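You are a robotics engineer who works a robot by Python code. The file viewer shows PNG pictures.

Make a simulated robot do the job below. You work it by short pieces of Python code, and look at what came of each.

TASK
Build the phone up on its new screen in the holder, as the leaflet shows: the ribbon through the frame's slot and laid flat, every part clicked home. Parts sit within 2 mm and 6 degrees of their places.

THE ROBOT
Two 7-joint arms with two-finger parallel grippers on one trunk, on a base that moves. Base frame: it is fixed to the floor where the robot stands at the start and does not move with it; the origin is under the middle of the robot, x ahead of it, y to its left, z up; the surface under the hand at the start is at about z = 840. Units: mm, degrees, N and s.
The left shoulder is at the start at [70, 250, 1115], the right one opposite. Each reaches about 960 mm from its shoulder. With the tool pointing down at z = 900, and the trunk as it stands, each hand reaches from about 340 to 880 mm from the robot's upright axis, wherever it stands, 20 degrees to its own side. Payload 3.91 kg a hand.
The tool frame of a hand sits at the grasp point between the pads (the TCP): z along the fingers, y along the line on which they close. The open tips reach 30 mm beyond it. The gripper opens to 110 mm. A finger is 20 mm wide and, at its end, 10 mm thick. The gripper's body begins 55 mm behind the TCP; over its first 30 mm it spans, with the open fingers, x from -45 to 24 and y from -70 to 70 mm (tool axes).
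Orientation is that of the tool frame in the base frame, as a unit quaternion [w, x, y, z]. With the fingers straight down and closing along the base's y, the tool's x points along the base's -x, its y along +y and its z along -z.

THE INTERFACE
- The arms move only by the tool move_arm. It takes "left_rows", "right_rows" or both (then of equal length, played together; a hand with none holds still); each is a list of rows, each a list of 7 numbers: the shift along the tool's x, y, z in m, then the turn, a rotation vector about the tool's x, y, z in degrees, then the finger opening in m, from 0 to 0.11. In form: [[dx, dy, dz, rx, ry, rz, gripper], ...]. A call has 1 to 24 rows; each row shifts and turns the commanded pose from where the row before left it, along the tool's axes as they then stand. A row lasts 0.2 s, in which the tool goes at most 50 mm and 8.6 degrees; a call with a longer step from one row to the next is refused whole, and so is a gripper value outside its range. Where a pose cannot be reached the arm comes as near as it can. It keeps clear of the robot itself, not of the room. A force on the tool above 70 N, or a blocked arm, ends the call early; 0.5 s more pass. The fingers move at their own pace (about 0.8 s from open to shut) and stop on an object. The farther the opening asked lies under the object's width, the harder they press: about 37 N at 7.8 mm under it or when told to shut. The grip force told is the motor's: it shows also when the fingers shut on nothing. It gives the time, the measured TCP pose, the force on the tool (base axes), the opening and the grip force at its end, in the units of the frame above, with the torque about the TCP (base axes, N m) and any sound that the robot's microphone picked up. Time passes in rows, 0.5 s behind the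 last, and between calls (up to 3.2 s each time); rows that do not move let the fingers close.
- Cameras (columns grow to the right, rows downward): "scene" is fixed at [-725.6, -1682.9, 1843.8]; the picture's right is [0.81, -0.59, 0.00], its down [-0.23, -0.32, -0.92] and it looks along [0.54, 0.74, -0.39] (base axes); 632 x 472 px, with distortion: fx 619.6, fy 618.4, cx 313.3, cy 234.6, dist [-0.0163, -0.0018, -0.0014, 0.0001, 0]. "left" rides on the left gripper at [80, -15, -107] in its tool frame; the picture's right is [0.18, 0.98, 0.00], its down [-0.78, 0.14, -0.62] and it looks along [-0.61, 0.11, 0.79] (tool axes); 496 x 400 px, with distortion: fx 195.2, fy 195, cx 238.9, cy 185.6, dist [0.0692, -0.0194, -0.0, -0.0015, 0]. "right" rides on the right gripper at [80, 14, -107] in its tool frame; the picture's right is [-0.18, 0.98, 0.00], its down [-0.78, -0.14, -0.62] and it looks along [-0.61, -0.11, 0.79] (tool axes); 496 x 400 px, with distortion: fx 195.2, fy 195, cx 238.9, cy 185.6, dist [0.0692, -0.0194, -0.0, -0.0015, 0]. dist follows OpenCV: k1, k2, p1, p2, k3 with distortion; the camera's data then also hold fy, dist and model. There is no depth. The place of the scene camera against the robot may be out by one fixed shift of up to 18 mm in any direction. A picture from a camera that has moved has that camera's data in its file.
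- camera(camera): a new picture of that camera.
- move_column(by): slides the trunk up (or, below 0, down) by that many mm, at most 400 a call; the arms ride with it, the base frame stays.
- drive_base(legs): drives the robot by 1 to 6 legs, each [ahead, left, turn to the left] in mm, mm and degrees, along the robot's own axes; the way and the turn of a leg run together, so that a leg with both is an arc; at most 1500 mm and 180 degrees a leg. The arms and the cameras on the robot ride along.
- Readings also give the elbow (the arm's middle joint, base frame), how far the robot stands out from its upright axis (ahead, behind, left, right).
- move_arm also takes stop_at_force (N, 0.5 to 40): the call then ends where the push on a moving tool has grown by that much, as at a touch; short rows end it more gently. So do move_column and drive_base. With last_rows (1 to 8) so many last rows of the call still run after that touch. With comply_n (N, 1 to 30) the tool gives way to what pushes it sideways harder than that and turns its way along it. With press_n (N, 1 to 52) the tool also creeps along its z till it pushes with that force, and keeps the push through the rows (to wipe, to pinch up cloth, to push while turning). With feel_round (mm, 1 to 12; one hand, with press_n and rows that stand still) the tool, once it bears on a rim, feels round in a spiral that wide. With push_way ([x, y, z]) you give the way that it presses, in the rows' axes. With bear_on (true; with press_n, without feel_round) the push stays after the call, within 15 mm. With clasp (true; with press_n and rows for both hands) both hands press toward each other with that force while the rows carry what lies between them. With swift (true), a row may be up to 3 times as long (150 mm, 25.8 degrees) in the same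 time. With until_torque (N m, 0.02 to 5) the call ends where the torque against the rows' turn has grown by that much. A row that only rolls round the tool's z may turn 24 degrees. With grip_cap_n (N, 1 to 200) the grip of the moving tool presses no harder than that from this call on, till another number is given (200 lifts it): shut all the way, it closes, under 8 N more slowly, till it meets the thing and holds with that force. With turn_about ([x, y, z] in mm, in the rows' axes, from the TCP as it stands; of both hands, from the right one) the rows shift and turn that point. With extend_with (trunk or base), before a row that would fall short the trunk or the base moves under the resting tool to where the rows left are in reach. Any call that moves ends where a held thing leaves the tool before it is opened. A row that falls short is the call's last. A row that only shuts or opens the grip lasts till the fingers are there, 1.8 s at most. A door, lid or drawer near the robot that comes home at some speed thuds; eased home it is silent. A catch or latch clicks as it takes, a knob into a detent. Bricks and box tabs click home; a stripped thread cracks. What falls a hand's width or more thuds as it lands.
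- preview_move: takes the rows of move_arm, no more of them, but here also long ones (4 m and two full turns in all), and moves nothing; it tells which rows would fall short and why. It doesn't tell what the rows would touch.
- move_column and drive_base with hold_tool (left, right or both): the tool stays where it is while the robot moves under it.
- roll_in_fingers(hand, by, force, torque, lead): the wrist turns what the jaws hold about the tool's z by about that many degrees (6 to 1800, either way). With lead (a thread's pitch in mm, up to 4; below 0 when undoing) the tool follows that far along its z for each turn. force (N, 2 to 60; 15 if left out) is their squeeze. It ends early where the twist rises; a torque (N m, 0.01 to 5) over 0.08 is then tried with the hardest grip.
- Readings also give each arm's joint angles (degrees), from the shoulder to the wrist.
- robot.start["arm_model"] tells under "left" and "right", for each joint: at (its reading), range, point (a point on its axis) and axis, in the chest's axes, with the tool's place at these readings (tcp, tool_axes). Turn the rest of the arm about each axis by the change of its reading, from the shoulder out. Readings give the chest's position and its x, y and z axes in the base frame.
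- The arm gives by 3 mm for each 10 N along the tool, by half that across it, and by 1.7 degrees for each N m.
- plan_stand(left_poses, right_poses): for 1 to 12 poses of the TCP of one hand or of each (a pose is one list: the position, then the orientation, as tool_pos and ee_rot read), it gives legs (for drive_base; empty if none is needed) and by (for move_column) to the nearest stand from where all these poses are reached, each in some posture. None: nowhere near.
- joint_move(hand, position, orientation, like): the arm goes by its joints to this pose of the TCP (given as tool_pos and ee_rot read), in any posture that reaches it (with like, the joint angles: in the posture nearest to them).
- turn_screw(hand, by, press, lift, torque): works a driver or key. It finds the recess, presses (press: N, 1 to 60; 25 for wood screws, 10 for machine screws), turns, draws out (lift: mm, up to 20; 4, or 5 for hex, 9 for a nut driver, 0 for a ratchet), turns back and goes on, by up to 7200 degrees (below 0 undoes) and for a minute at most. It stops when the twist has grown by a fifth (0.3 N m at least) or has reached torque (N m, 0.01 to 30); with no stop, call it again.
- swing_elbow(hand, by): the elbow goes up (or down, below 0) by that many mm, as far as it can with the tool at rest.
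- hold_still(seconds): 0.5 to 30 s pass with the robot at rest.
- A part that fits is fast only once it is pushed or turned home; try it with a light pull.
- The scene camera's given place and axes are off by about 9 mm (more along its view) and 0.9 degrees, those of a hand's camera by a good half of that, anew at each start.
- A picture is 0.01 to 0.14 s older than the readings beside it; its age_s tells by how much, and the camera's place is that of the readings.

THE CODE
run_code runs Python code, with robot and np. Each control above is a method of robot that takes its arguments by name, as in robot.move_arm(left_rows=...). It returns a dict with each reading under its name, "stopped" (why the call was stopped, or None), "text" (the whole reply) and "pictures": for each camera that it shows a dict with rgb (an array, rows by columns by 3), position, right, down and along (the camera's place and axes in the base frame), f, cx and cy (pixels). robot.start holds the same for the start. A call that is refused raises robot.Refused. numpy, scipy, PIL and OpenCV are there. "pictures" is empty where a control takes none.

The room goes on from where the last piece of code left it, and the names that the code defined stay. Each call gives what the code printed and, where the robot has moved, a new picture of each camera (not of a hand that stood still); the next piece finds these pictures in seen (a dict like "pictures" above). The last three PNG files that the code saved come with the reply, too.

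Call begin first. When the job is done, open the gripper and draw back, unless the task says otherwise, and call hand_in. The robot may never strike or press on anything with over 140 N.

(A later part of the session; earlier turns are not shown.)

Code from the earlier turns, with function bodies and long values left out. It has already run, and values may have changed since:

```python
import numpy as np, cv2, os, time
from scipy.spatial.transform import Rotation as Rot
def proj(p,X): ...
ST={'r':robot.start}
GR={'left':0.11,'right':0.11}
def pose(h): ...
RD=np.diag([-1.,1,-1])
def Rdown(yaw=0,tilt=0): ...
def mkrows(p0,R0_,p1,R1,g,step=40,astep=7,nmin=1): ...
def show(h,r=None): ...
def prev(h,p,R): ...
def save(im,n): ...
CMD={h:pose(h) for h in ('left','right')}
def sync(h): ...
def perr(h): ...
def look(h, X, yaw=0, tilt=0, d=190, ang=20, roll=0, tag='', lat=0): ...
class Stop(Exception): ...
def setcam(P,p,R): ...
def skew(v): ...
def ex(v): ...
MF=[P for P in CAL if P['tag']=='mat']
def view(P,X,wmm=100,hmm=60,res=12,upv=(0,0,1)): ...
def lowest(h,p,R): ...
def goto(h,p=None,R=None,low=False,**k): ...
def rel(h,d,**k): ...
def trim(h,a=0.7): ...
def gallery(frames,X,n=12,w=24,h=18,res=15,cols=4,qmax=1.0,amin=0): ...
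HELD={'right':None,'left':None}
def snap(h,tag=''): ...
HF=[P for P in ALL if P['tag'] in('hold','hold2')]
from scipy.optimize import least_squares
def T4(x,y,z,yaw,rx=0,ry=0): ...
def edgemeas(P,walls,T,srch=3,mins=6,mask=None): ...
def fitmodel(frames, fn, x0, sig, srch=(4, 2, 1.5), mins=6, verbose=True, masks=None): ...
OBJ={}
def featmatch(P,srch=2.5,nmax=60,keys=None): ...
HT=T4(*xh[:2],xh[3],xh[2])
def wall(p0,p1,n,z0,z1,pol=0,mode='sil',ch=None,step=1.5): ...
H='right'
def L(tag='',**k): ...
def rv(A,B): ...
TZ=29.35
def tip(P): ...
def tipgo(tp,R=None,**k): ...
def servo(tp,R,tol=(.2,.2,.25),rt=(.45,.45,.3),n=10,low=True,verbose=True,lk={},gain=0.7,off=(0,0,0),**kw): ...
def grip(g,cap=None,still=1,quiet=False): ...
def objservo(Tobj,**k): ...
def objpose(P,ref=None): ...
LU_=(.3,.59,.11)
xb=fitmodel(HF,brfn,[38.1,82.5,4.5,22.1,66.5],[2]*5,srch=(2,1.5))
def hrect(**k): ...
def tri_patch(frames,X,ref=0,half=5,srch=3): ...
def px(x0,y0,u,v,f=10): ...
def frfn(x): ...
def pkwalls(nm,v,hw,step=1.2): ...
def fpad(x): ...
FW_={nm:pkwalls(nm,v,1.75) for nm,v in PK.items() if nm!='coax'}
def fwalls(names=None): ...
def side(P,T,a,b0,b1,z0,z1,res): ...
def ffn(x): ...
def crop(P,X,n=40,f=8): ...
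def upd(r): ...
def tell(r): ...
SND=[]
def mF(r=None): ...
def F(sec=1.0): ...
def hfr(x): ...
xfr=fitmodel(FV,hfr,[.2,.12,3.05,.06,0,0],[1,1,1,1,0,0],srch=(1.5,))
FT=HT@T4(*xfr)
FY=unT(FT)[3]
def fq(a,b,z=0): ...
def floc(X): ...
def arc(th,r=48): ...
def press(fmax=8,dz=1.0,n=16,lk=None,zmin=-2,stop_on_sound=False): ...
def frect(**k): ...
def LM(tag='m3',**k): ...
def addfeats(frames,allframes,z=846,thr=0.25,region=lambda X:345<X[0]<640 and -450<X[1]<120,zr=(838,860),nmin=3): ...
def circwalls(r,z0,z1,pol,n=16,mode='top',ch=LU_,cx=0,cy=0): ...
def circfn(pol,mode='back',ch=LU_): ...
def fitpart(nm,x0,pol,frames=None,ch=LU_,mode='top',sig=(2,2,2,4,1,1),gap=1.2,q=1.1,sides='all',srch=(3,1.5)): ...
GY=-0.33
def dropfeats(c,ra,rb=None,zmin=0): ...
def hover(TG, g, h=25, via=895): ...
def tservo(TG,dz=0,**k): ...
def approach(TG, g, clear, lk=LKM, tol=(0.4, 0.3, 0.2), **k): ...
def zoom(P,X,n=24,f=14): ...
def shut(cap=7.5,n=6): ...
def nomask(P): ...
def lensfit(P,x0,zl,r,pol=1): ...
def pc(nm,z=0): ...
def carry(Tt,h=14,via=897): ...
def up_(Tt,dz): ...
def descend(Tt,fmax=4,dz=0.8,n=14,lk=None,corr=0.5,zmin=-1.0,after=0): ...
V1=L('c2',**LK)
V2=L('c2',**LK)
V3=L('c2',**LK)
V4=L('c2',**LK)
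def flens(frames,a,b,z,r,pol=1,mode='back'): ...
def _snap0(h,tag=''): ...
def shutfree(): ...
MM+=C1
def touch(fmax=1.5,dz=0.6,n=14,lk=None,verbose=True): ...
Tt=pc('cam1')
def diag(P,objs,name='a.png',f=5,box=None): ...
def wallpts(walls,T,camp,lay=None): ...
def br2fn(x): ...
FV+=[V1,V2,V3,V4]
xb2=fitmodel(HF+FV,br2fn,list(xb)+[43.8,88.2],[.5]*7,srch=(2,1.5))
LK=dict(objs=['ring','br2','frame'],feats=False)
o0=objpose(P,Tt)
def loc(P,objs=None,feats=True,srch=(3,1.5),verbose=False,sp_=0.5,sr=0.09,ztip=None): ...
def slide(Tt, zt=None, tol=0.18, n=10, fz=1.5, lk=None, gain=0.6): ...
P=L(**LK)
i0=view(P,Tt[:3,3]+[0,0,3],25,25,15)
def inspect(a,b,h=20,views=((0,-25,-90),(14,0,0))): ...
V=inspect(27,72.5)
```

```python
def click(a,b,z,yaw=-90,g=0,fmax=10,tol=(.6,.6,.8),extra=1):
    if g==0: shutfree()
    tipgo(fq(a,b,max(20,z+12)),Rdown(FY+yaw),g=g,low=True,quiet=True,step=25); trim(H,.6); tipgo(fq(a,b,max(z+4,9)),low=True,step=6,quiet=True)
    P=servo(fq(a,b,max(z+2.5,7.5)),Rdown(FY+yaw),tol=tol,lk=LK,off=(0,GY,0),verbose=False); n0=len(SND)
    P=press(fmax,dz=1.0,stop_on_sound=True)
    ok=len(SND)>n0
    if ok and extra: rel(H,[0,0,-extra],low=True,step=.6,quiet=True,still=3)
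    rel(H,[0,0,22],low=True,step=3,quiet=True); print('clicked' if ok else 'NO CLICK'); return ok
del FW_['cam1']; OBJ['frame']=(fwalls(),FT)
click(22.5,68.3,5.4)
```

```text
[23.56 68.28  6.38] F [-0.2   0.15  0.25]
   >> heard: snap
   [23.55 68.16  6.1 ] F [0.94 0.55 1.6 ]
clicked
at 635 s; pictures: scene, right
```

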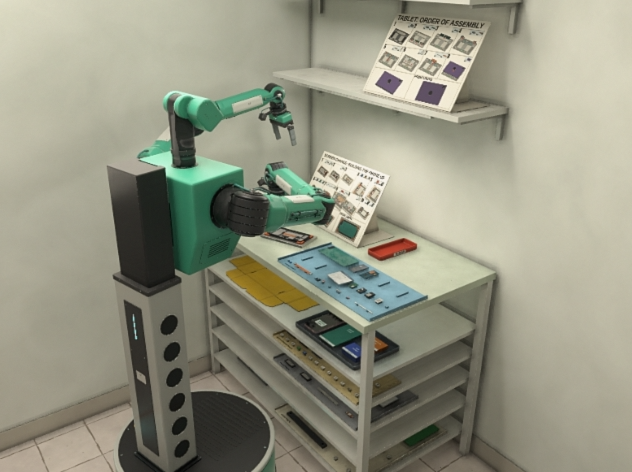

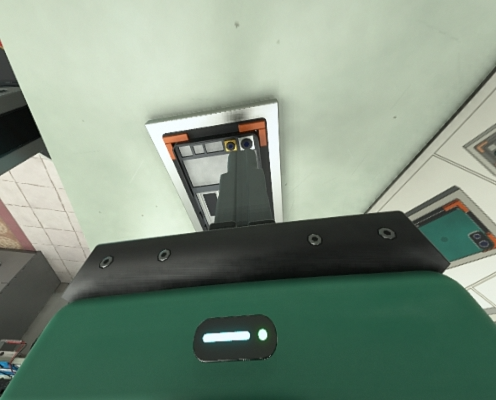

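```python
AM=robot.start['arm_model']
def chest():
    r=ST['r']; return np.array(r['chest position']),np.array(r['chest axes']).T
def fk(h,q,ch=None):
    m=AM[h]; c,C=ch or chest(); R=np.eye(3); t=np.zeros(3); pts=[]
    for a0,a,pt,ax in zip(m['at'],q,m['point'],m['axis']):
        pt=np.array(pt); ax=np.array(ax)/np.linalg.norm(ax); pts.append(c+C@(R@pt+t))
        Rj=ex(ax*np.radians(a-a0)); t=t+R@(pt-Rj@pt); R=R@Rj
    return c+C@(R@np.array(m['tcp'])+t),C@R@np.array(m['tool_axes']).T,np.array(pts)
q0=ST['r']['right_joint angles']; p,R,pts=fk('right',q0); print(p,pose('right')[0],rv(R,pose('right')[1]),pts[3],ST['r']['right_elbow'])
def ik(h,p,R,q0,w=0.002,ch=None):
    lo,hi=np.array(AM[h]['range']).T; q0=np.clip(q0,lo+3,hi-3)
    def f(q):
        a,B,_=fk(h,q,ch); return np.r_[a-p,rv(B,R)*5,w*(q-q0),0.3*np.maximum(0,lo+12-q),0.3*np.maximum(0,q-hi+12)]
    o=least_squares(f,q0,bounds=(lo,hi),max_nfev=60); return o.x,np.linalg.norm(o.fun[:6])
for yaw,y in [(0,-380),(0,-250),(0,-100),(0,50),(20,-380),(-20,-100),(-30,50)]:
    R=Rdown(180+yaw,-90); tp=np.array([385,y,856.]); q=np.array([80,60,-85,115,-100,85,60.])
    for tl in np.linspace(0,-90,7):
        Rk=Rdown(180+yaw,tl); q,e=ik('right',tp+[0,0,30]-Rk[:,2]*30,Rk,q)
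    print(yaw,y,q.round(0),round(e,2),fk('right',q)[2][[3,5]].round(0).tolist())
```

```text
[515.15 285.35 914.04] [518.  284.8 910.9] [ 0.06 -0.35 -0.05] [ 447.17  -78.71 1080.32] [446.4, -82.3, 1079.7]
0 -380 [ 105.  147. -147.  136.  -94.  -20.  -39.] 62.94 [[-157.0, -524.0, 1087.0], [171.0, -430.0, 942.0]]
0 -250 [ -50.   -7.   11.  138. -142.   -3.  -33.] 0.11 [[-204.0, -258.0, 920.0], [165.0, -250.0, 886.0]]
0 -100 [ 103.   -6. -147.  139. -138.  115.  172.] 127.97 [[457.0, -81.0, 1264.0], [216.0, -26.0, 987.0]]
0 50 [ 100.  -23. -147.  122. -133.  115.  172.] 64.06 [[401.0, 22.0, 1238.0], [202.0, 66.0, 928.0]]
20 -380 [  56.  101. -135.  126.  -97.  -74.  -27.] 0.0 [[132.0, -625.0, 1212.0], [178.0, -455.0, 886.0]]
-20 -100 [ 101.   -8. -147.  128. -122.  115.  172.] 114.86 [[454.0, -68.0, 1246.0], [244.0, 17.0, 952.0]]
-30 50 [  99.  -23. -142.  107. -106.  115.  172.] 70.36 [[401.0, 23.0, 1230.0], [240.0, 156.0, 924.0]]
at 635 s; pictures: none, as the robot has not moved
```

```python
c0_,C0_=chest()
for back in (200,300):
  for dz in (0,-120):
    ch=(c0_-C0_[:,0]*back+[0,0,dz],C0_)
    for yaw,y in [(0,125),(0,-60),(0,-220)]:
        tp=np.array([385,y,856.]); q=np.array([75,30,-85,95,-100,88,80.]); q,e=ik('right',tp+[0,0,60],Rdown(180),q,ch=ch); qa=q.copy(); em=0
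        for tl in np.linspace(0,-90,7):
            Rk=Rdown(180+yaw,tl); q,e=ik('right',tp+[0,0,20]-Rk[:,2]*30,Rk,q,ch=ch); em=max(em,e)
        print(back,dz,y,qa.round(0),q.round(0),round(em,2),fk('right',q,ch)[2][3].round(0).tolist())
```

```text
200 0 125 [  79.   10.  -86.   75. -101.   89.   78.] [  90.  -13. -143.   89. -158.  106.  146.] 0.19 [248.0, -83.0, 1171.0]
200 0 -60 [  77.   36.  -85.   97. -101.   89.   75.] [  93.    5. -147.  111. -164.  114.  153.] 32.84 [291.0, -204.0, 1193.0]
200 0 -220 [ 75.  57. -84. 106. -99.  86.  62.] [  95.   21. -147.  121. -164.  115.  152.] 107.9 [296.0, -316.0, 1203.0]
200 -120 125 [ 88.  10. -81.  76. -94.  98.  79.] [ 105.  -10. -137.  101. -151.  105.  143.] 0.05 [246.0, -100.0, 1159.0]
200 -120 -60 [ 86.  36. -79.  98. -92.  99.  76.] [ 109.    9. -147.  124. -164.  111.  151.] 2.78 [280.0, -235.0, 1182.0]
200 -120 -220 [ 84.  57. -77. 107. -91.  98.  63.] [ 112.   28. -147.  135. -164.  112.  145.] 83.67 [270.0, -365.0, 1189.0]
300 0 125 [  81.   -1.  -85.   44. -100.   87.   59.] [  88.  -12. -143.   73. -161.   91.  141.] 0.22 [153.0, -114.0, 1159.0]
300 0 -60 [  79.   27.  -84.   74. -100.   88.   61.] [  94.    5. -147.   97. -164.   98.  149.] 34.63 [194.0, -230.0, 1204.0]
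300 0 -220 [ 77.  46. -83.  85. -98.  87.  52.] [  97.   21. -147.  107. -164.   99.  147.] 100.61 [198.0, -339.0, 1221.0]
300 -120 125 [ 90.   0. -81.  46. -96.  96.  60.] [ 103.   -9. -138.   85. -155.   92.  137.] 0.08 [158.0, -135.0, 1140.0]
300 -120 -60 [ 87.  27. -79.  76. -95.  98.  62.] [ 109.   10. -147.  109. -164.   96.  146.] 8.34 [182.0, -262.0, 1186.0]
300 -120 -220 [ 86.  47. -79.  86. -93.  98.  53.] [ 114.   28. -147.  119. -164.   95.  140.] 78.2 [169.0, -391.0, 1198.0]
at 635 s; pictures: none, as the robot has not moved
```

```python
for back,side_ in ((150,0),(250,0),(250,-100)):
    ch=(c0_-C0_[:,0]*back+C0_[:,1]*side_,C0_)
    for yaw,y in [(0,125),(0,-60),(0,-220),(0,-330),(15,-220),(15,-330)]:
        tp=np.array([385,y,856.]); Rk=Rdown(180+yaw,-90); best=[]
        for q in ([60,50,-85,100,-90,-50,70.],[40,40,-50,100,-60,-50,40.],[20,20,-20,100,20,40,-50.]):
            q,e=ik('right',tp-Rk[:,2]*30,Rk,np.array(q),ch=ch)
            if e<.5: best.append((q.round(0).astype(int).tolist(),fk('right',q,ch)[2][3].round(0).astype(int).tolist()))
        print(back,side_,yaw,y,best[:2])
```

```text
150 0 0 125 [([34, 8, -80, 93, -55, -93, -92], [173, -245, 860]), ([28, 6, -72, 93, -61, -87, -96], [137, -244, 838])]
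150 0 0 -60 [([31, 35, -82, 115, -54, -93, -86], [170, -428, 901]), ([21, 33, -70, 115, -59, -85, -91], [121, -428, 868])]
150 0 0 -220 [([20, 58, -73, 123, -57, -83, -73], [106, -565, 979]), ([16, 57, -69, 123, -58, -81, -74], [94, -565, 970])]
150 0 0 -330 [([32, 74, -92, 123, -57, -82, -54], [104, -617, 1083]), ([14, 74, -71, 123, -59, -78, -57], [75, -622, 1065])]
150 0 15 -220 [([0, 62, -51, 123, -66, -57, -68], [43, -597, 989]), ([16, 66, -70, 123, -64, -65, -63], [88, -598, 1020])]
150 0 15 -330 [([43, 80, -104, 120, -70, -69, -42], [94, -630, 1124]), ([15, 80, -74, 120, -72, -64, -44], [68, -637, 1109])]
250 0 0 125 [([45, 6, -83, 79, -44, -87, -84], [132, -240, 911]), ([32, 2, -64, 79, -60, -75, -93], [61, -231, 855])]
250 0 0 -60 [([41, 32, -82, 103, -45, -85, -81], [121, -421, 927]), ([30, 29, -67, 103, -52, -77, -88], [71, -417, 883])]
250 0 0 -220 [([41, 54, -86, 112, -46, -80, -68], [87, -551, 1003]), ([19, 49, -57, 112, -52, -68, -79], [15, -549, 935])]
250 0 0 -330 [([46, 68, -95, 113, -49, -75, -55], [54, -611, 1071]), ([22, 66, -66, 113, -52, -67, -62], [8, -618, 1027])]
250 0 15 -220 [([38, 61, -83, 112, -55, -61, -61], [59, -587, 1024]), ([18, 57, -57, 112, -58, -51, -69], [7, -587, 974])]
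250 0 15 -330 [([41, 73, -90, 110, -63, -58, -44], [25, -634, 1090]), ([19, 72, -63, 110, -66, -51, -48], [-8, -639, 1059])]
250 -100 0 125 [([41, -10, -75, 63, -53, -83, -86], [107, -238, 900]), ([40, -10, -73, 63, -55, -82, -87], [100, -238, 894])]
250 -100 0 -60 [([41, 18, -82, 95, -47, -89, -86], [146, -427, 900]), ([25, 13, -61, 95, -61, -75, -96], [59, -415, 836])]
250 -100 0 -220 [([40, 41, -85, 110, -46, -87, -77], [132, -577, 951]), ([20, 36, -60, 110, -55, -73, -89], [48, -571, 881])]
250 -100 0 -330 [([45, 56, -94, 115, -46, -84, -66], [113, -658, 1021]), ([19, 53, -62, 115, -53, -72, -76], [38, -664, 954])]
250 -100 15 -220 [([33, 48, -77, 113, -53, -65, -75], [95, -625, 958]), ([27, 47, -69, 113, -54, -62, -78], [72, -624, 937])]
250 -100 15 -330 [([33, 63, -80, 115, -58, -62, -61], [64, -697, 1027]), ([16, 60, -60, 115, -60, -54, -66], [24, -699, 990])]
at 635 s; pictures: none, as the robot has not moved
```

```python
def aim(X,yaw,tilt,ang=8,zmin=876,lat=0.0):
    # closest camera pose that has X 'ang' degrees off the tool axis and keeps the hand above zmin
    for d in range(60,260,2):
        p,R,_=look(H,X,yaw=yaw,tilt=tilt,d=d,ang=ang,lat=lat)
        if lowest(H,p,R)>=zmin: return p,R,d
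def peek(X,yaw,tilt,**k):
    p,R,d=aim(X,yaw,tilt,**k)
    rel(H,[0,0,25],quiet=True)
    t=prev(H,p+[0,0,25],R)
    if 'every' not in t: print(t); return None
    goto(H,p+[0,0,25],R,quiet=True,step=30,astep=6); goto(H,p,R,quiet=True,still=1); trim(H,.5); P=LM(); print(d,P['q']); return P
tipgo([430,60,900],Rdown(-90),g=110,quiet=True)
PV={}
PV['c3']=peek((399.6,17.5,847),-90,38)
PV['key']=peek((406,-308,847),-90,38)
PV['cx']=peek((407,-345,846),-90,38)
save(np.hstack([view(PV['c3'],(399.6,17.5,847),20,20,25),view(PV['key'],(405,-308,847),20,20,25),view(PV['cx'],(407,-345,846),20,20,25)]),'a.png')
save(np.vstack([gallery(MF,(402,-342,853),4,w=16,h=12,res=22,qmax=1.2),gallery(MF,(401,-422,853),4,w=16,h=12,res=22,qmax=1.2),gallery(MM,(407,-345,846),4,w=16,h=12,res=22),gallery(MM,(407,-421,846),4,w=16,h=12,res=22)]),'b.png')
```

```text
136 (0, 0, 25, 0.07)
136 (0, 0, 29, 0.05)
138 (0, 0, 2, 0.17)
at 647 s; pictures: scene, right, a.png, b.png
```

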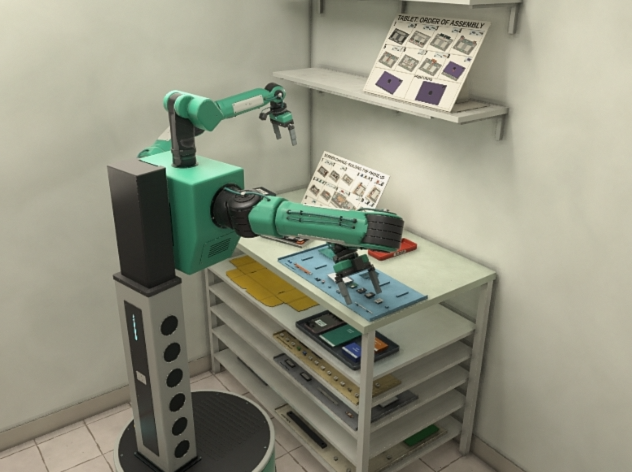

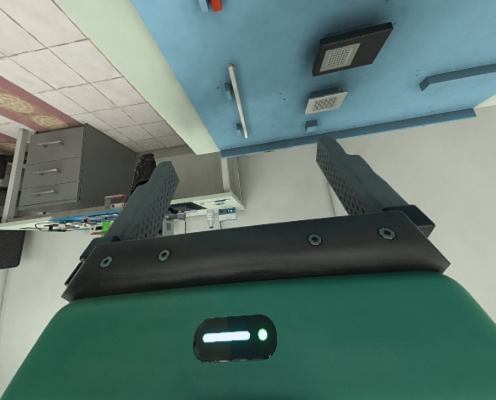

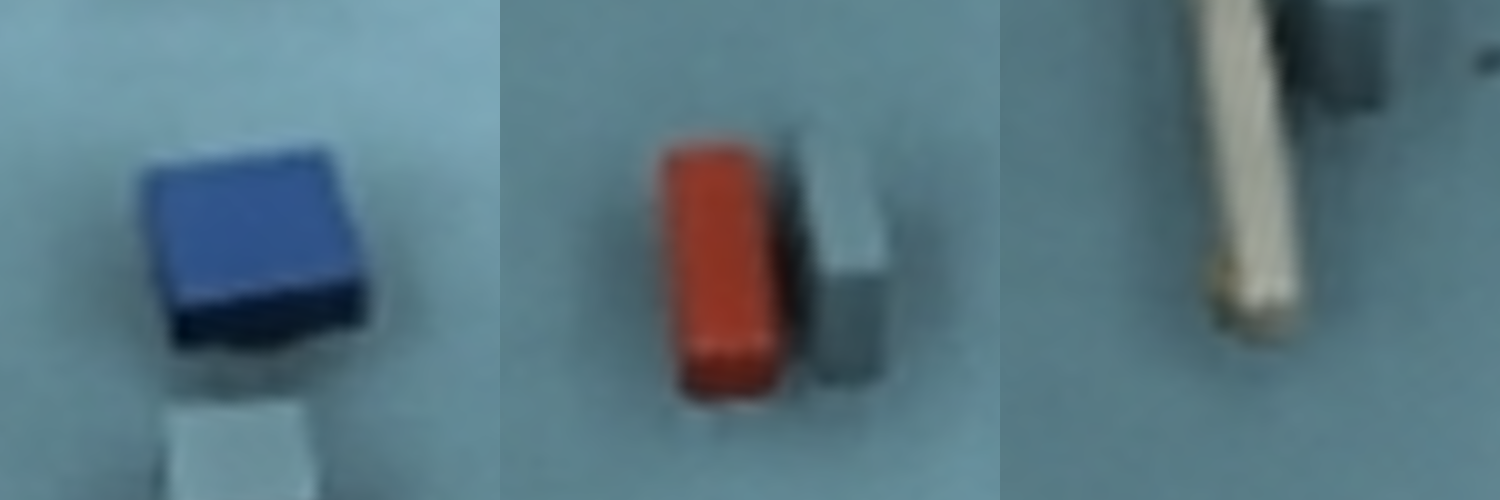

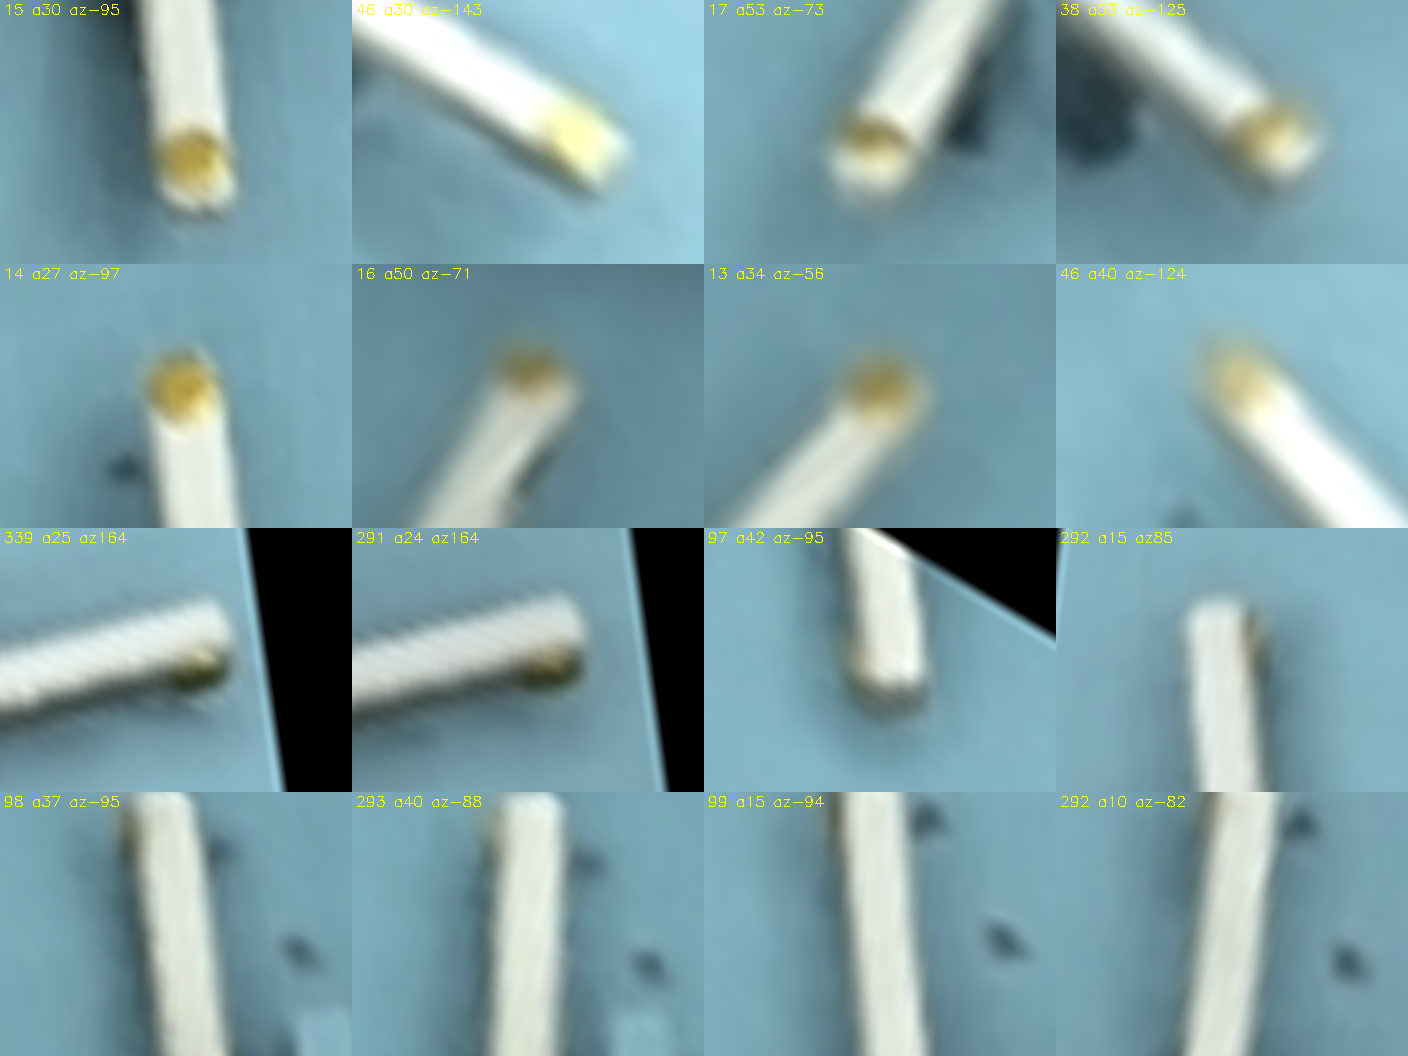

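```python
rel(H,[0,0,60],quiet=True)
tipgo([520,-100,960],Rdown(-60),quiet=True,step=30,astep=6)
r=upd(robot.drive_base(legs=[[-200,0,0]])); print(r['robot x, y, heading'],r['left_elbow'],r['left_tool_pos'],r['stopped']); sync('left'); sync(H); show(H)
TV=[]
for tp,yaw in [((420,60,900),-90),((410,100,885),-135),((395,110,880),-180),((380,40,880),-180)]:
    tipgo(tp,Rdown(yaw),quiet=True,still=1,step=30); trim(H,.5); P=L('tab',objs=['ring','br2','frame']); TV.append(P); print(P['p']-P['pm'],rv(P['R'],P['Rm']),P['q'],P['sd'],P['j'])
```

```text
[-232.0, -55.7, 14.3] [73.0, 458.7, 1295.8] [485.7, 420.8, 1181.0] None
right p [ 326.7 -147.3  990.1] ypr [-60.     0.21   0.14] F [-0.4, -0.3, -0.1] w 109.8 gf 0.0 stop None
[ 0.14  1.56 -0.65] [0.08 0.06 0.03] (28, 0.16, 12, 0.19) [0.11 0.11 0.13] [92.5, 17.7, -105.0, 78.5, -84.8, 76.5, -16.1]
[ 0.44 -0.31  0.42] [-0.    0.05 -0.01] (0, 0, 8, 0.18) [0.1  0.14 0.23] [92.2, 11.7, -107.0, 74.3, -83.6, 74.6, 30.5]
[-0.03 -0.11  0.07] [-0.07  0.01  0.03] (112, 0.14, 28, 0.07) [0.05 0.06 0.07] [92.7, 10.9, -108.1, 76.1, -83.6, 73.3, 78.3]
[ 0.   -0.73 -0.34] [0.06 0.05 0.05] (0, 0, 32, 0.06) [0.07 0.04 0.14] [95.0, 20.8, -110.3, 88.6, -84.8, 71.3, 80.3]
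at 660 s; pictures: scene, right, left
```

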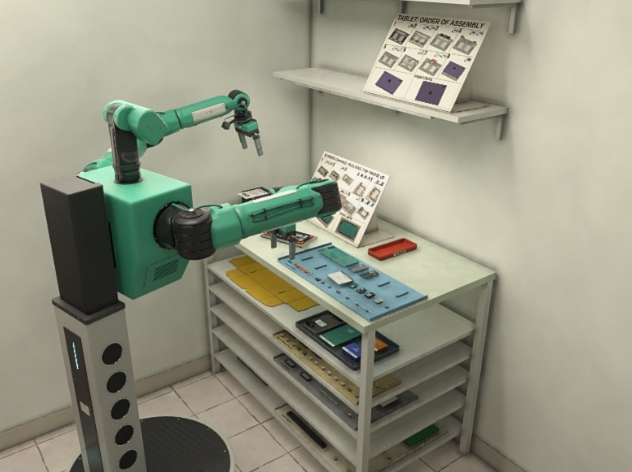

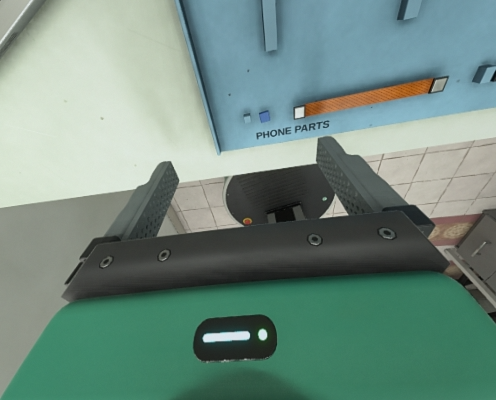

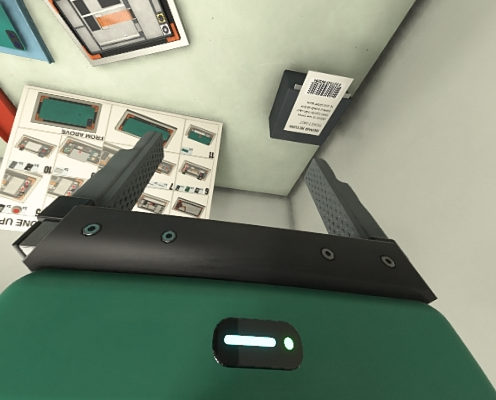

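```python
tipgo((385,125,900),Rdown(-180),g=20,quiet=True)
def pathrows(poses,step=20,astep=6):
    p0,R0_=CMD[H]; rows=[]
    for tp,R in poses:
        p=np.array(tp,float)-R[:,2]*TZ; rows+=mkrows(p0,R0_,p,R,GR[H],step,astep); p0,R0_=p,R
    return rows
for hd in (0,15,30):
    ps=[((385,125,900),Rdown(-180+hd))]+[((385,125,900),Rdown(-180+hd,t)) for t in(-30,-60,-88)]+[((385,125,852),Rdown(-180+hd,-88))]
    print(hd,robot.preview_move(right_rows=pathrows(ps,60,8))['text'])
```

```text
0 every row is in reach
15 right hand would fall short: row 14, 15 (row 14: joint 3, 5 at its end (1 is at the shoulder); short by 3.0 mm and 4.0 degrees; another posture of the arm reaches the last pose; with extend_with the robot looks for a place from which the rows are in reach)
30 right hand would fall short: row 13, 14, 15, 16, 17 (row 13: joint 3, 5 at its end (1 is at the shoulder); short by 3.0 mm and 6.0 degrees; another posture of the arm reaches the last pose; with extend_with the robot looks for a place from which the rows are in reach)
at 662 s; pictures: scene, right
```

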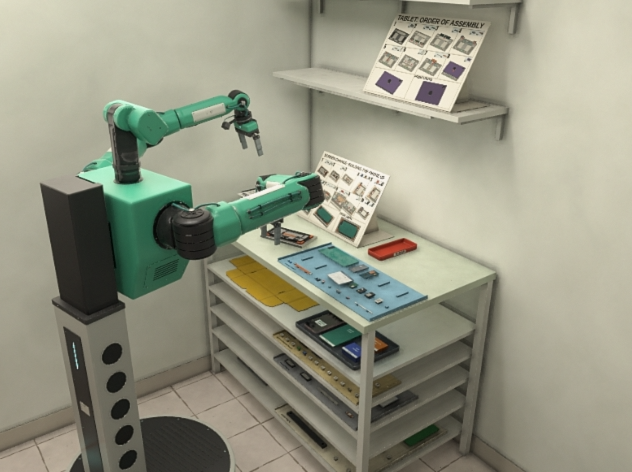

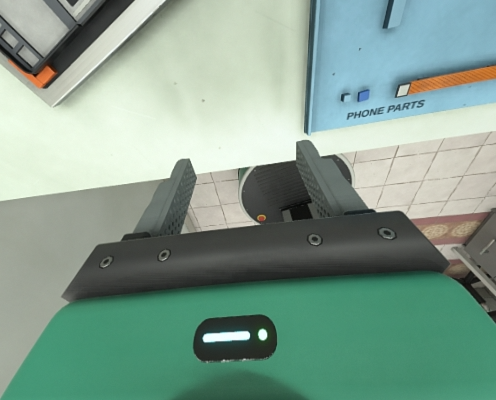

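```python
def bodyok(tp,R):
    p=np.array(tp,float)-R[:,2]*TZ
    B=np.array([(x,y,z) for x in(-52,30) for y in(-78,78) for z in np.arange(-53,-220,-8)])@R.T+p
    return not ((B[:,0]>328)&(B[:,2]<848)).any()
def hgo(tp,R,**k):
    p0,R0_=CMD[H]; t0=p0+R0_[:,2]*TZ; w=Rot.from_matrix(R0_.T@R).as_rotvec()
    for s_ in np.linspace(0,1,9):
        if not bodyok(t0+(np.array(tp)-t0)*s_,R0_@ex(w*s_)): raise Stop('body near table')
    return tipgo(tp,R,low=True,**k)
SP=np.array([385,125.])
def level(z=900,tl=-89,sp=None):
    sp=SP if sp is None else sp
    for t in(-30,-60,tl): r=hgo((*sp,z),Rdown(-180,t),quiet=True,step=15,astep=5)
    return r
def unlevel(z=900):
    p=CMD[H][0]+CMD[H][1][:,2]*TZ
    for t in(-60,-30,0): r=hgo((p[0],p[1],z),Rdown(-180,t),quiet=True,step=15,astep=5)
    trim(H,.6); return r
grip(20,20,still=3)
r=level(); print(r['right_joint angles'],r['right_elbow'],perr(H)); trim(H,.6)
r=hgo((*SP,862),Rdown(-180,-89),step=5,stop_at_force=4,still=1); print(r['right_joint angles'],r['right_elbow'],perr(H))
P=snap(H,'lev')
```

```text
grip w 19.7 gf 0.1 F [0.3, 0.0, 0.6]
[93.2, -12.9, -142.1, 92.9, -155.8, 105.6, 146.4] [245.9, -87.0, 1199.8] [ 0.35 -0.3   0.29  0.08 -0.03  0.24]
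right p [354.3 125.7 862.2] ypr [174.41  89.19  -5.83] F [-0.8, -0.8, -0.9] w 19.7 gf 0.1 stop None
[88.2, -13.8, -144.3, 88.3, -157.7, 105.1, 147.4] [243.3, -79.2, 1167.9] [-1.35  0.7  -0.31  0.08 -0.19  0.24]
at 672 s; pictures: scene, right
```

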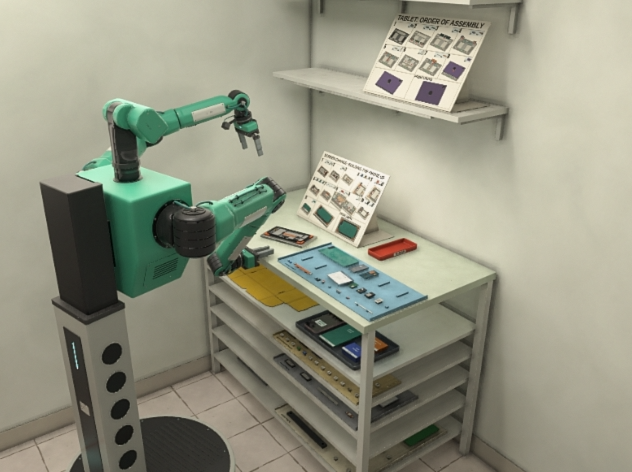

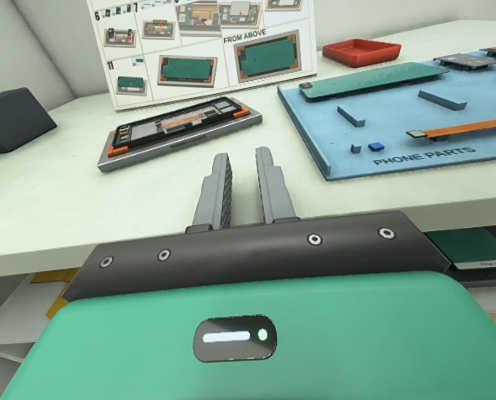

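```python
hgo((*SP,900),CMD[H][1],quiet=True,step=10); unlevel()
MM+=TV+[PV['c3']]
x3=fitpart('cam3',[399.6,17.5,848.5,7,8,8],1,ch=(1,0,0),mode='back',sig=(1,1,1,3,.2,.2),srch=(2,1.5))
tipgo((400,40,890),Rdown(-220),quiet=True)
TP=T4(x3[0],x3[1],844.45,x3[3]); TG=TP@T4(0,-7.3,1.2,90)
print(prev(H,TG[:3,3]+[0,0,60],TG[:3,:3]@RD))
P=approach(TG,14,4.0); print(P['j'])
save(zoom(P,TP[:3,3]),'a.png')
```

```text
cam3 fit [399.51  17.36 848.11   6.72   8.06   8.24] sd [0.04 0.04 0.09 0.79 0.09 0.1 ] n 132 med 0.08
every row is in reach
  servo n 2 err [-0.04  0.21  0.13  0.1  -0.23  0.14] (0, 0, 20, 0.11) F [0.2, -0.1, 0.0]
[93.5, 22.6, -113.9, 86.5, -85.6, 67.7, 160.1]
at 686 s; pictures: scene, right, a.png
```

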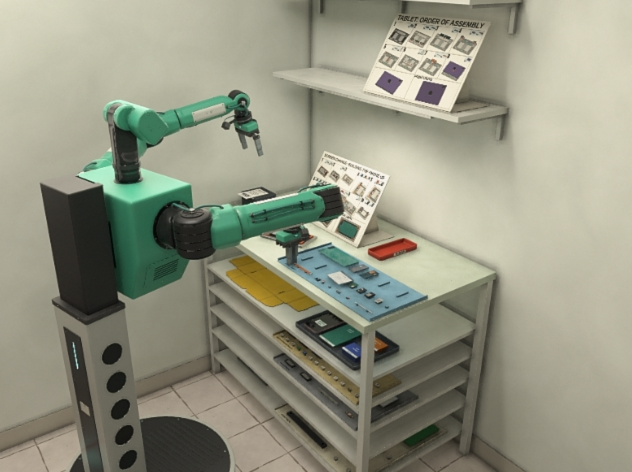

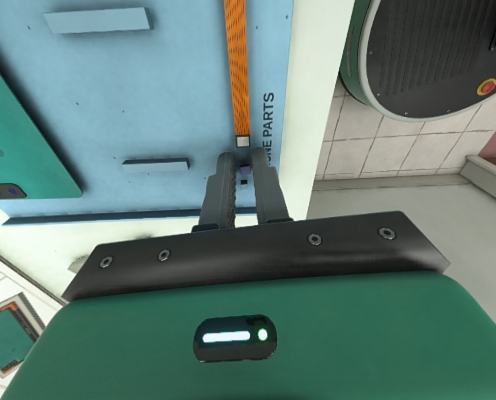

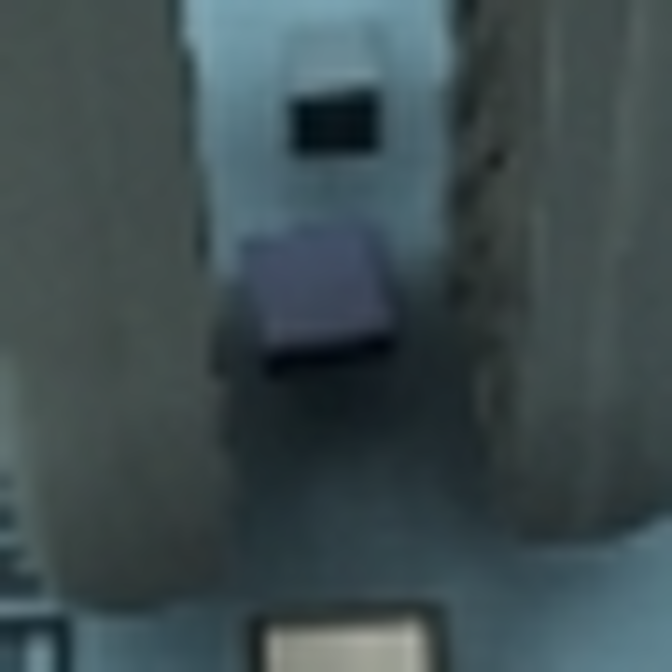

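```python
shut(10); P=LM(); i0=zoom(P,tip(P),f=10)
rel(H,[0,0,12],low=True,step=2,quiet=True); P=LM(); i1=zoom(P,tip(P),f=10); print(ST['r']['right_gripper_width'])
dropfeats((399.5,17.5),8,zmin=845.5)
rel(H,[0,0,35],step=8,quiet=True)
def putlevel(sp,drop=11.3,tl=-89.5):
    global SP
    SP=np.array(sp,float)
    tipgo((*SP,900),Rdown(-180),quiet=True,step=20,astep=5); level(tl=tl); trim(H,.7)
    zt=840.5+drop
    hgo((*SP,zt+8),Rdown(-180,tl),step=5,stop_at_force=4,still=1,quiet=True); trim(H,.5)
    hgo((*SP,zt+3),Rdown(-180,tl),step=1.5,stop_at_force=3,still=3,quiet=True); f0=mF(); print(f0,ST['r']['right_joint angles'],rv(pose(H)[1],Rdown(-180,-90)))
    for k in range(14):
        rel(H,[0,0,-.6],low=True,quiet=True,still=4); f=mF(); p,R=pose(H)
        if f[2]>1.0: break
    print('tip',p+R[:,2]*TZ,'F',f,'M',ST['r']['right_wrist_torque'],k)
    P=snap(H,'lev'); return P
P=putlevel((400,100))
save(np.hstack([i0,i1,zoom(P,tip(P),f=10)[::-1,::-1]]),'a.png')
```

```text
shut w 6.9 gf 30.9 F [ 0.09 -0.17  0.14]
6.9
[-0.13 -0.23  0.08] [87.8, -9.6, -144.0, 89.9, -161.4, 105.2, 146.8] [ 0.08  0.49 -0.08]
tip [400.25 100.26 850.23] F [ 0.28 -0.36  2.47] M [-0.01, -0.11, -0.01] 7
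at 713 s; pictures: scene, right, a.png
```

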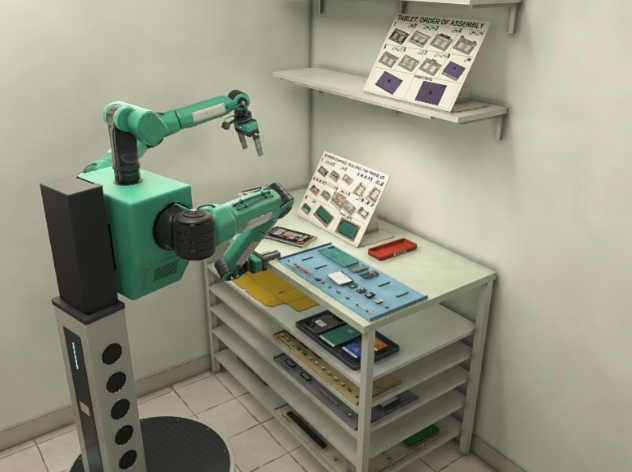

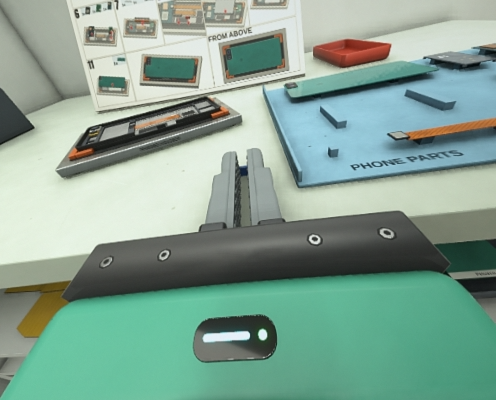

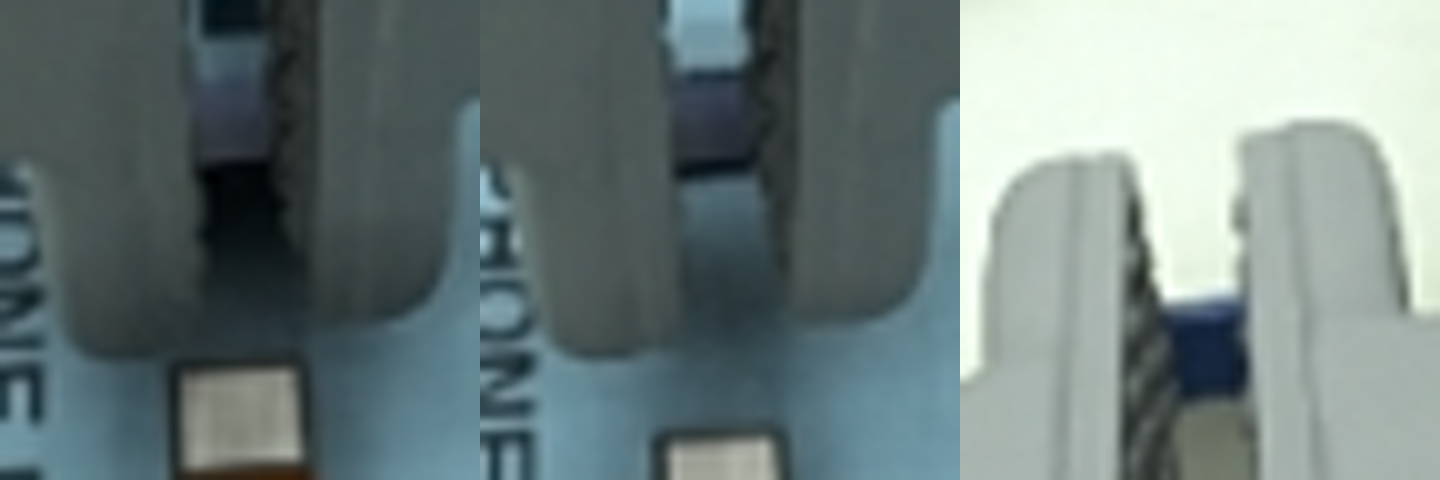

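```python
def letgo_level(w):
    rel(H,[0,0,.4],low=True,quiet=True,still=2); grip(w,still=4,quiet=True); P=snap(H,'lev'); i0=zoom(P,tip(P),f=10)[::-1,::-1]
    rel(H,[0,0,2],low=True,quiet=True,step=1); rel(H,[-3,0,16],low=True,quiet=True,step=3); P=snap(H,'lev'); i1=crop(P,(*SP,843),24,10)[::-1,::-1]
    rel(H,[0,0,30],low=True,quiet=True,step=10); unlevel(); return np.hstack([i0,i1])
LKT=dict(objs=['ring','br2','frame'])
def survey(c,z=862,views=((-25,0,-180),(-25,45,-180),(0,-25,-90),(0,-50,-135))):
    V=[]
    for dx,dy,yw in views:
        tipgo((c[0]+dx,c[1]+dy,z+14),Rdown(yw),g=80,quiet=True,still=2,step=25,astep=6); trim(H,.4); V.append(L('tab',**LKT))
    print([Q['q'] for Q in V]); return V
im=letgo_level(15)
V=survey((400,100)); TV+=V
save(np.vstack([np.hstack([im,np.zeros((480,540,3))]),np.hstack([view(Q,(399,100,845),25,25,15) for Q in V])]),'a.png')
```

```text
[(18, 0.06, 27, 0.04), (63, 0.1, 22, 0.04), (45, 0.08, 10, 0.15), (0, 0, 24, 0.06)]
at 731 s; pictures: scene, right, a.png
```

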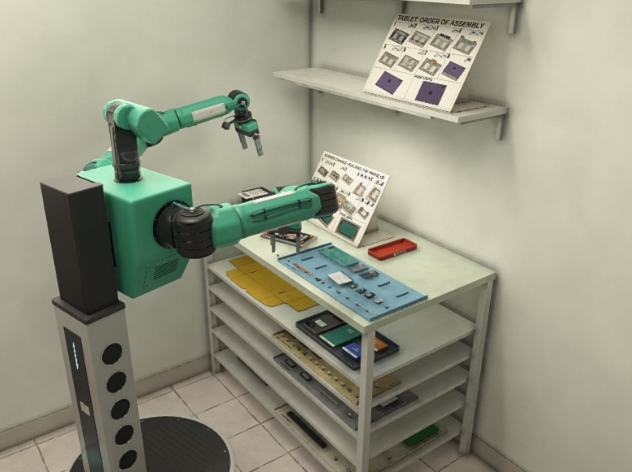

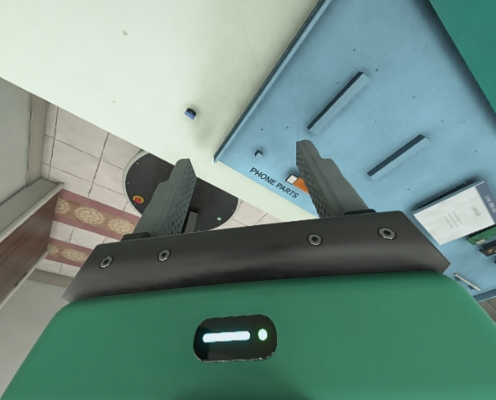

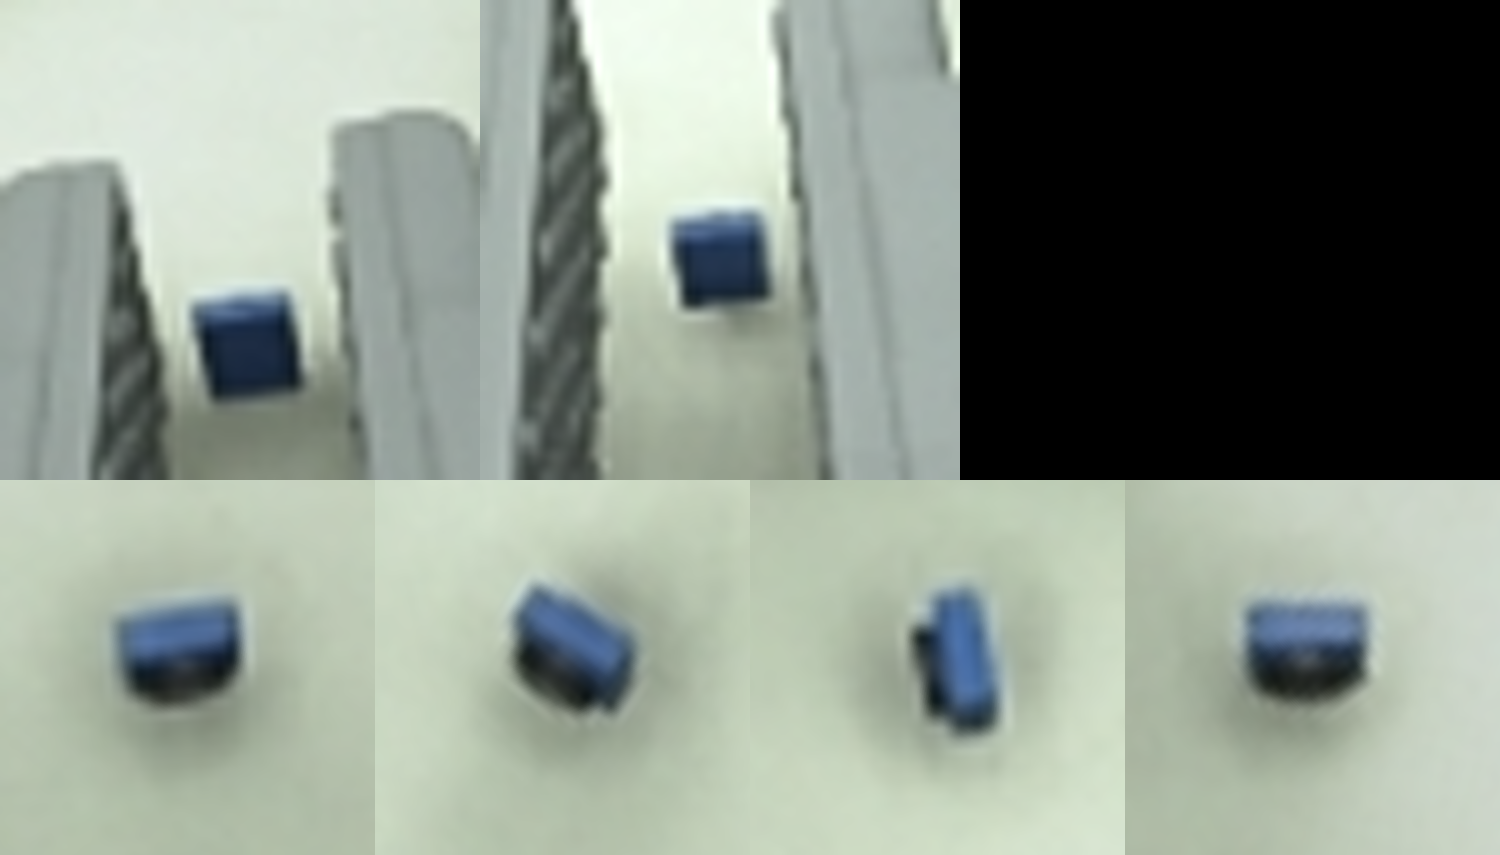

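```python
x3=fitpart('cam3',[399,100,848.3,0,3.0,8],1,V,mode='back',sig=(1,1,.5,3,.3,.2),gap=.7,srch=(3,1.5))
xface=x3[0]-x3[4]/2; print(xface)
TG=T4(xface,x3[1],840.5,x3[3])@T4(9.4,0,1.2,-180)
P=approach(TG,14,7.5,lk=LKT,tol=(.2,.3,.4)); i0=zoom(P,tip(P),f=10)
shut(10); rel(H,[0,0,12],low=True,step=2,quiet=True); P=L(**LKT); i1=zoom(P,tip(P),f=10); print(ST['r']['right_gripper_width'])
save(np.hstack([i0,i1]),'a.png')
```

```text
cam3 fit [397.22  99.82 847.91  -1.11   3.08   7.94] sd [0.19 0.11 0.32 1.5  0.3  0.15] n 38 med 0.1
395.68262434197425
  servo n 8 err [-0.04 -0.26 -0.29 -0.17  0.03  0.1 ] (41, 0.08, 25, 0.08) F [0.8, -0.7, 0.4]
shut w 7.5 gf 6.2 F [0.13 0.06 0.23]
7.5
at 744 s; pictures: scene, right, a.png
```

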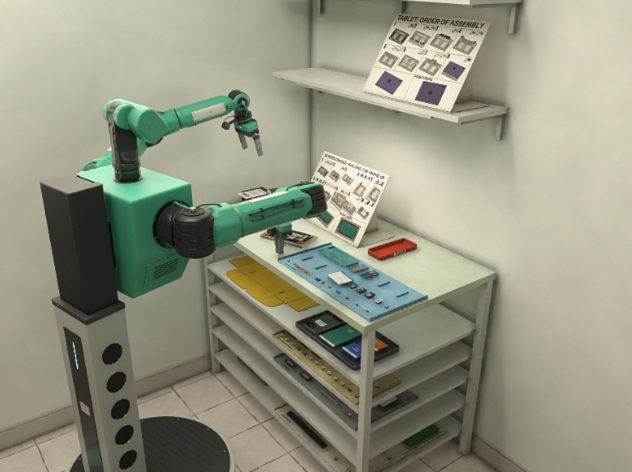

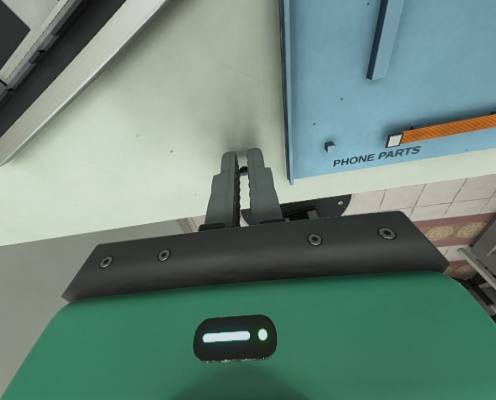

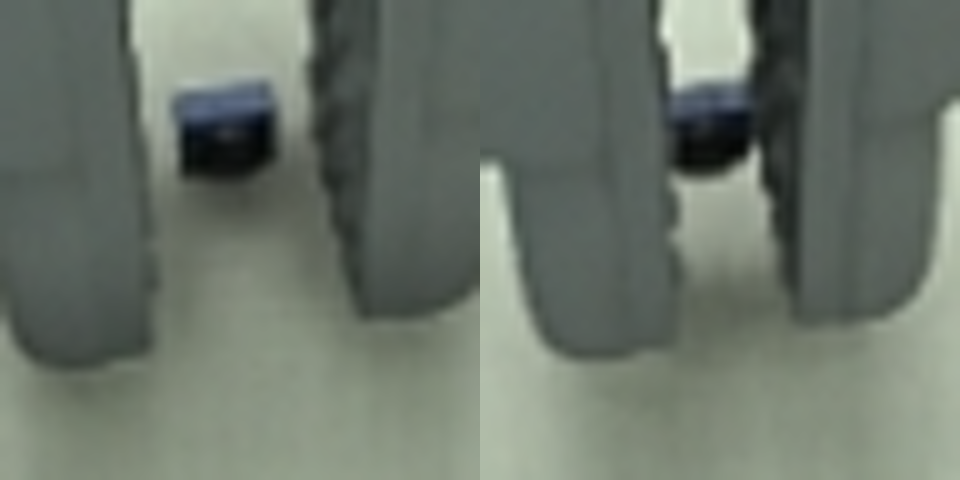

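```python
rel(H,[0,0,35],step=8,quiet=True)
P=putlevel((400,102),drop=10.0)
im=letgo_level(15)
V3_=survey((397,102)); TV+=V3_
save(np.vstack([np.hstack([im,np.zeros((480,540,3))]),np.hstack([view(Q,(397,102,843),25,25,15) for Q in V3_])]),'a.png')
```

```text
[ 0.06 -0.03  0.05] [87.9, -10.2, -144.5, 89.7, -160.9, 105.0, 147.2] [-0.08  0.65  0.24]
tip [399.95 101.34 851.35] F [-0.58  0.17  3.09] M [0.01, -0.01, -0.01] 4
[(15, 0.07, 26, 0.04), (52, 0.07, 23, 0.04), (44, 0.05, 8, 0.27), (0, 0, 23, 0.06)]
at 778 s; pictures: scene, right, a.png
```

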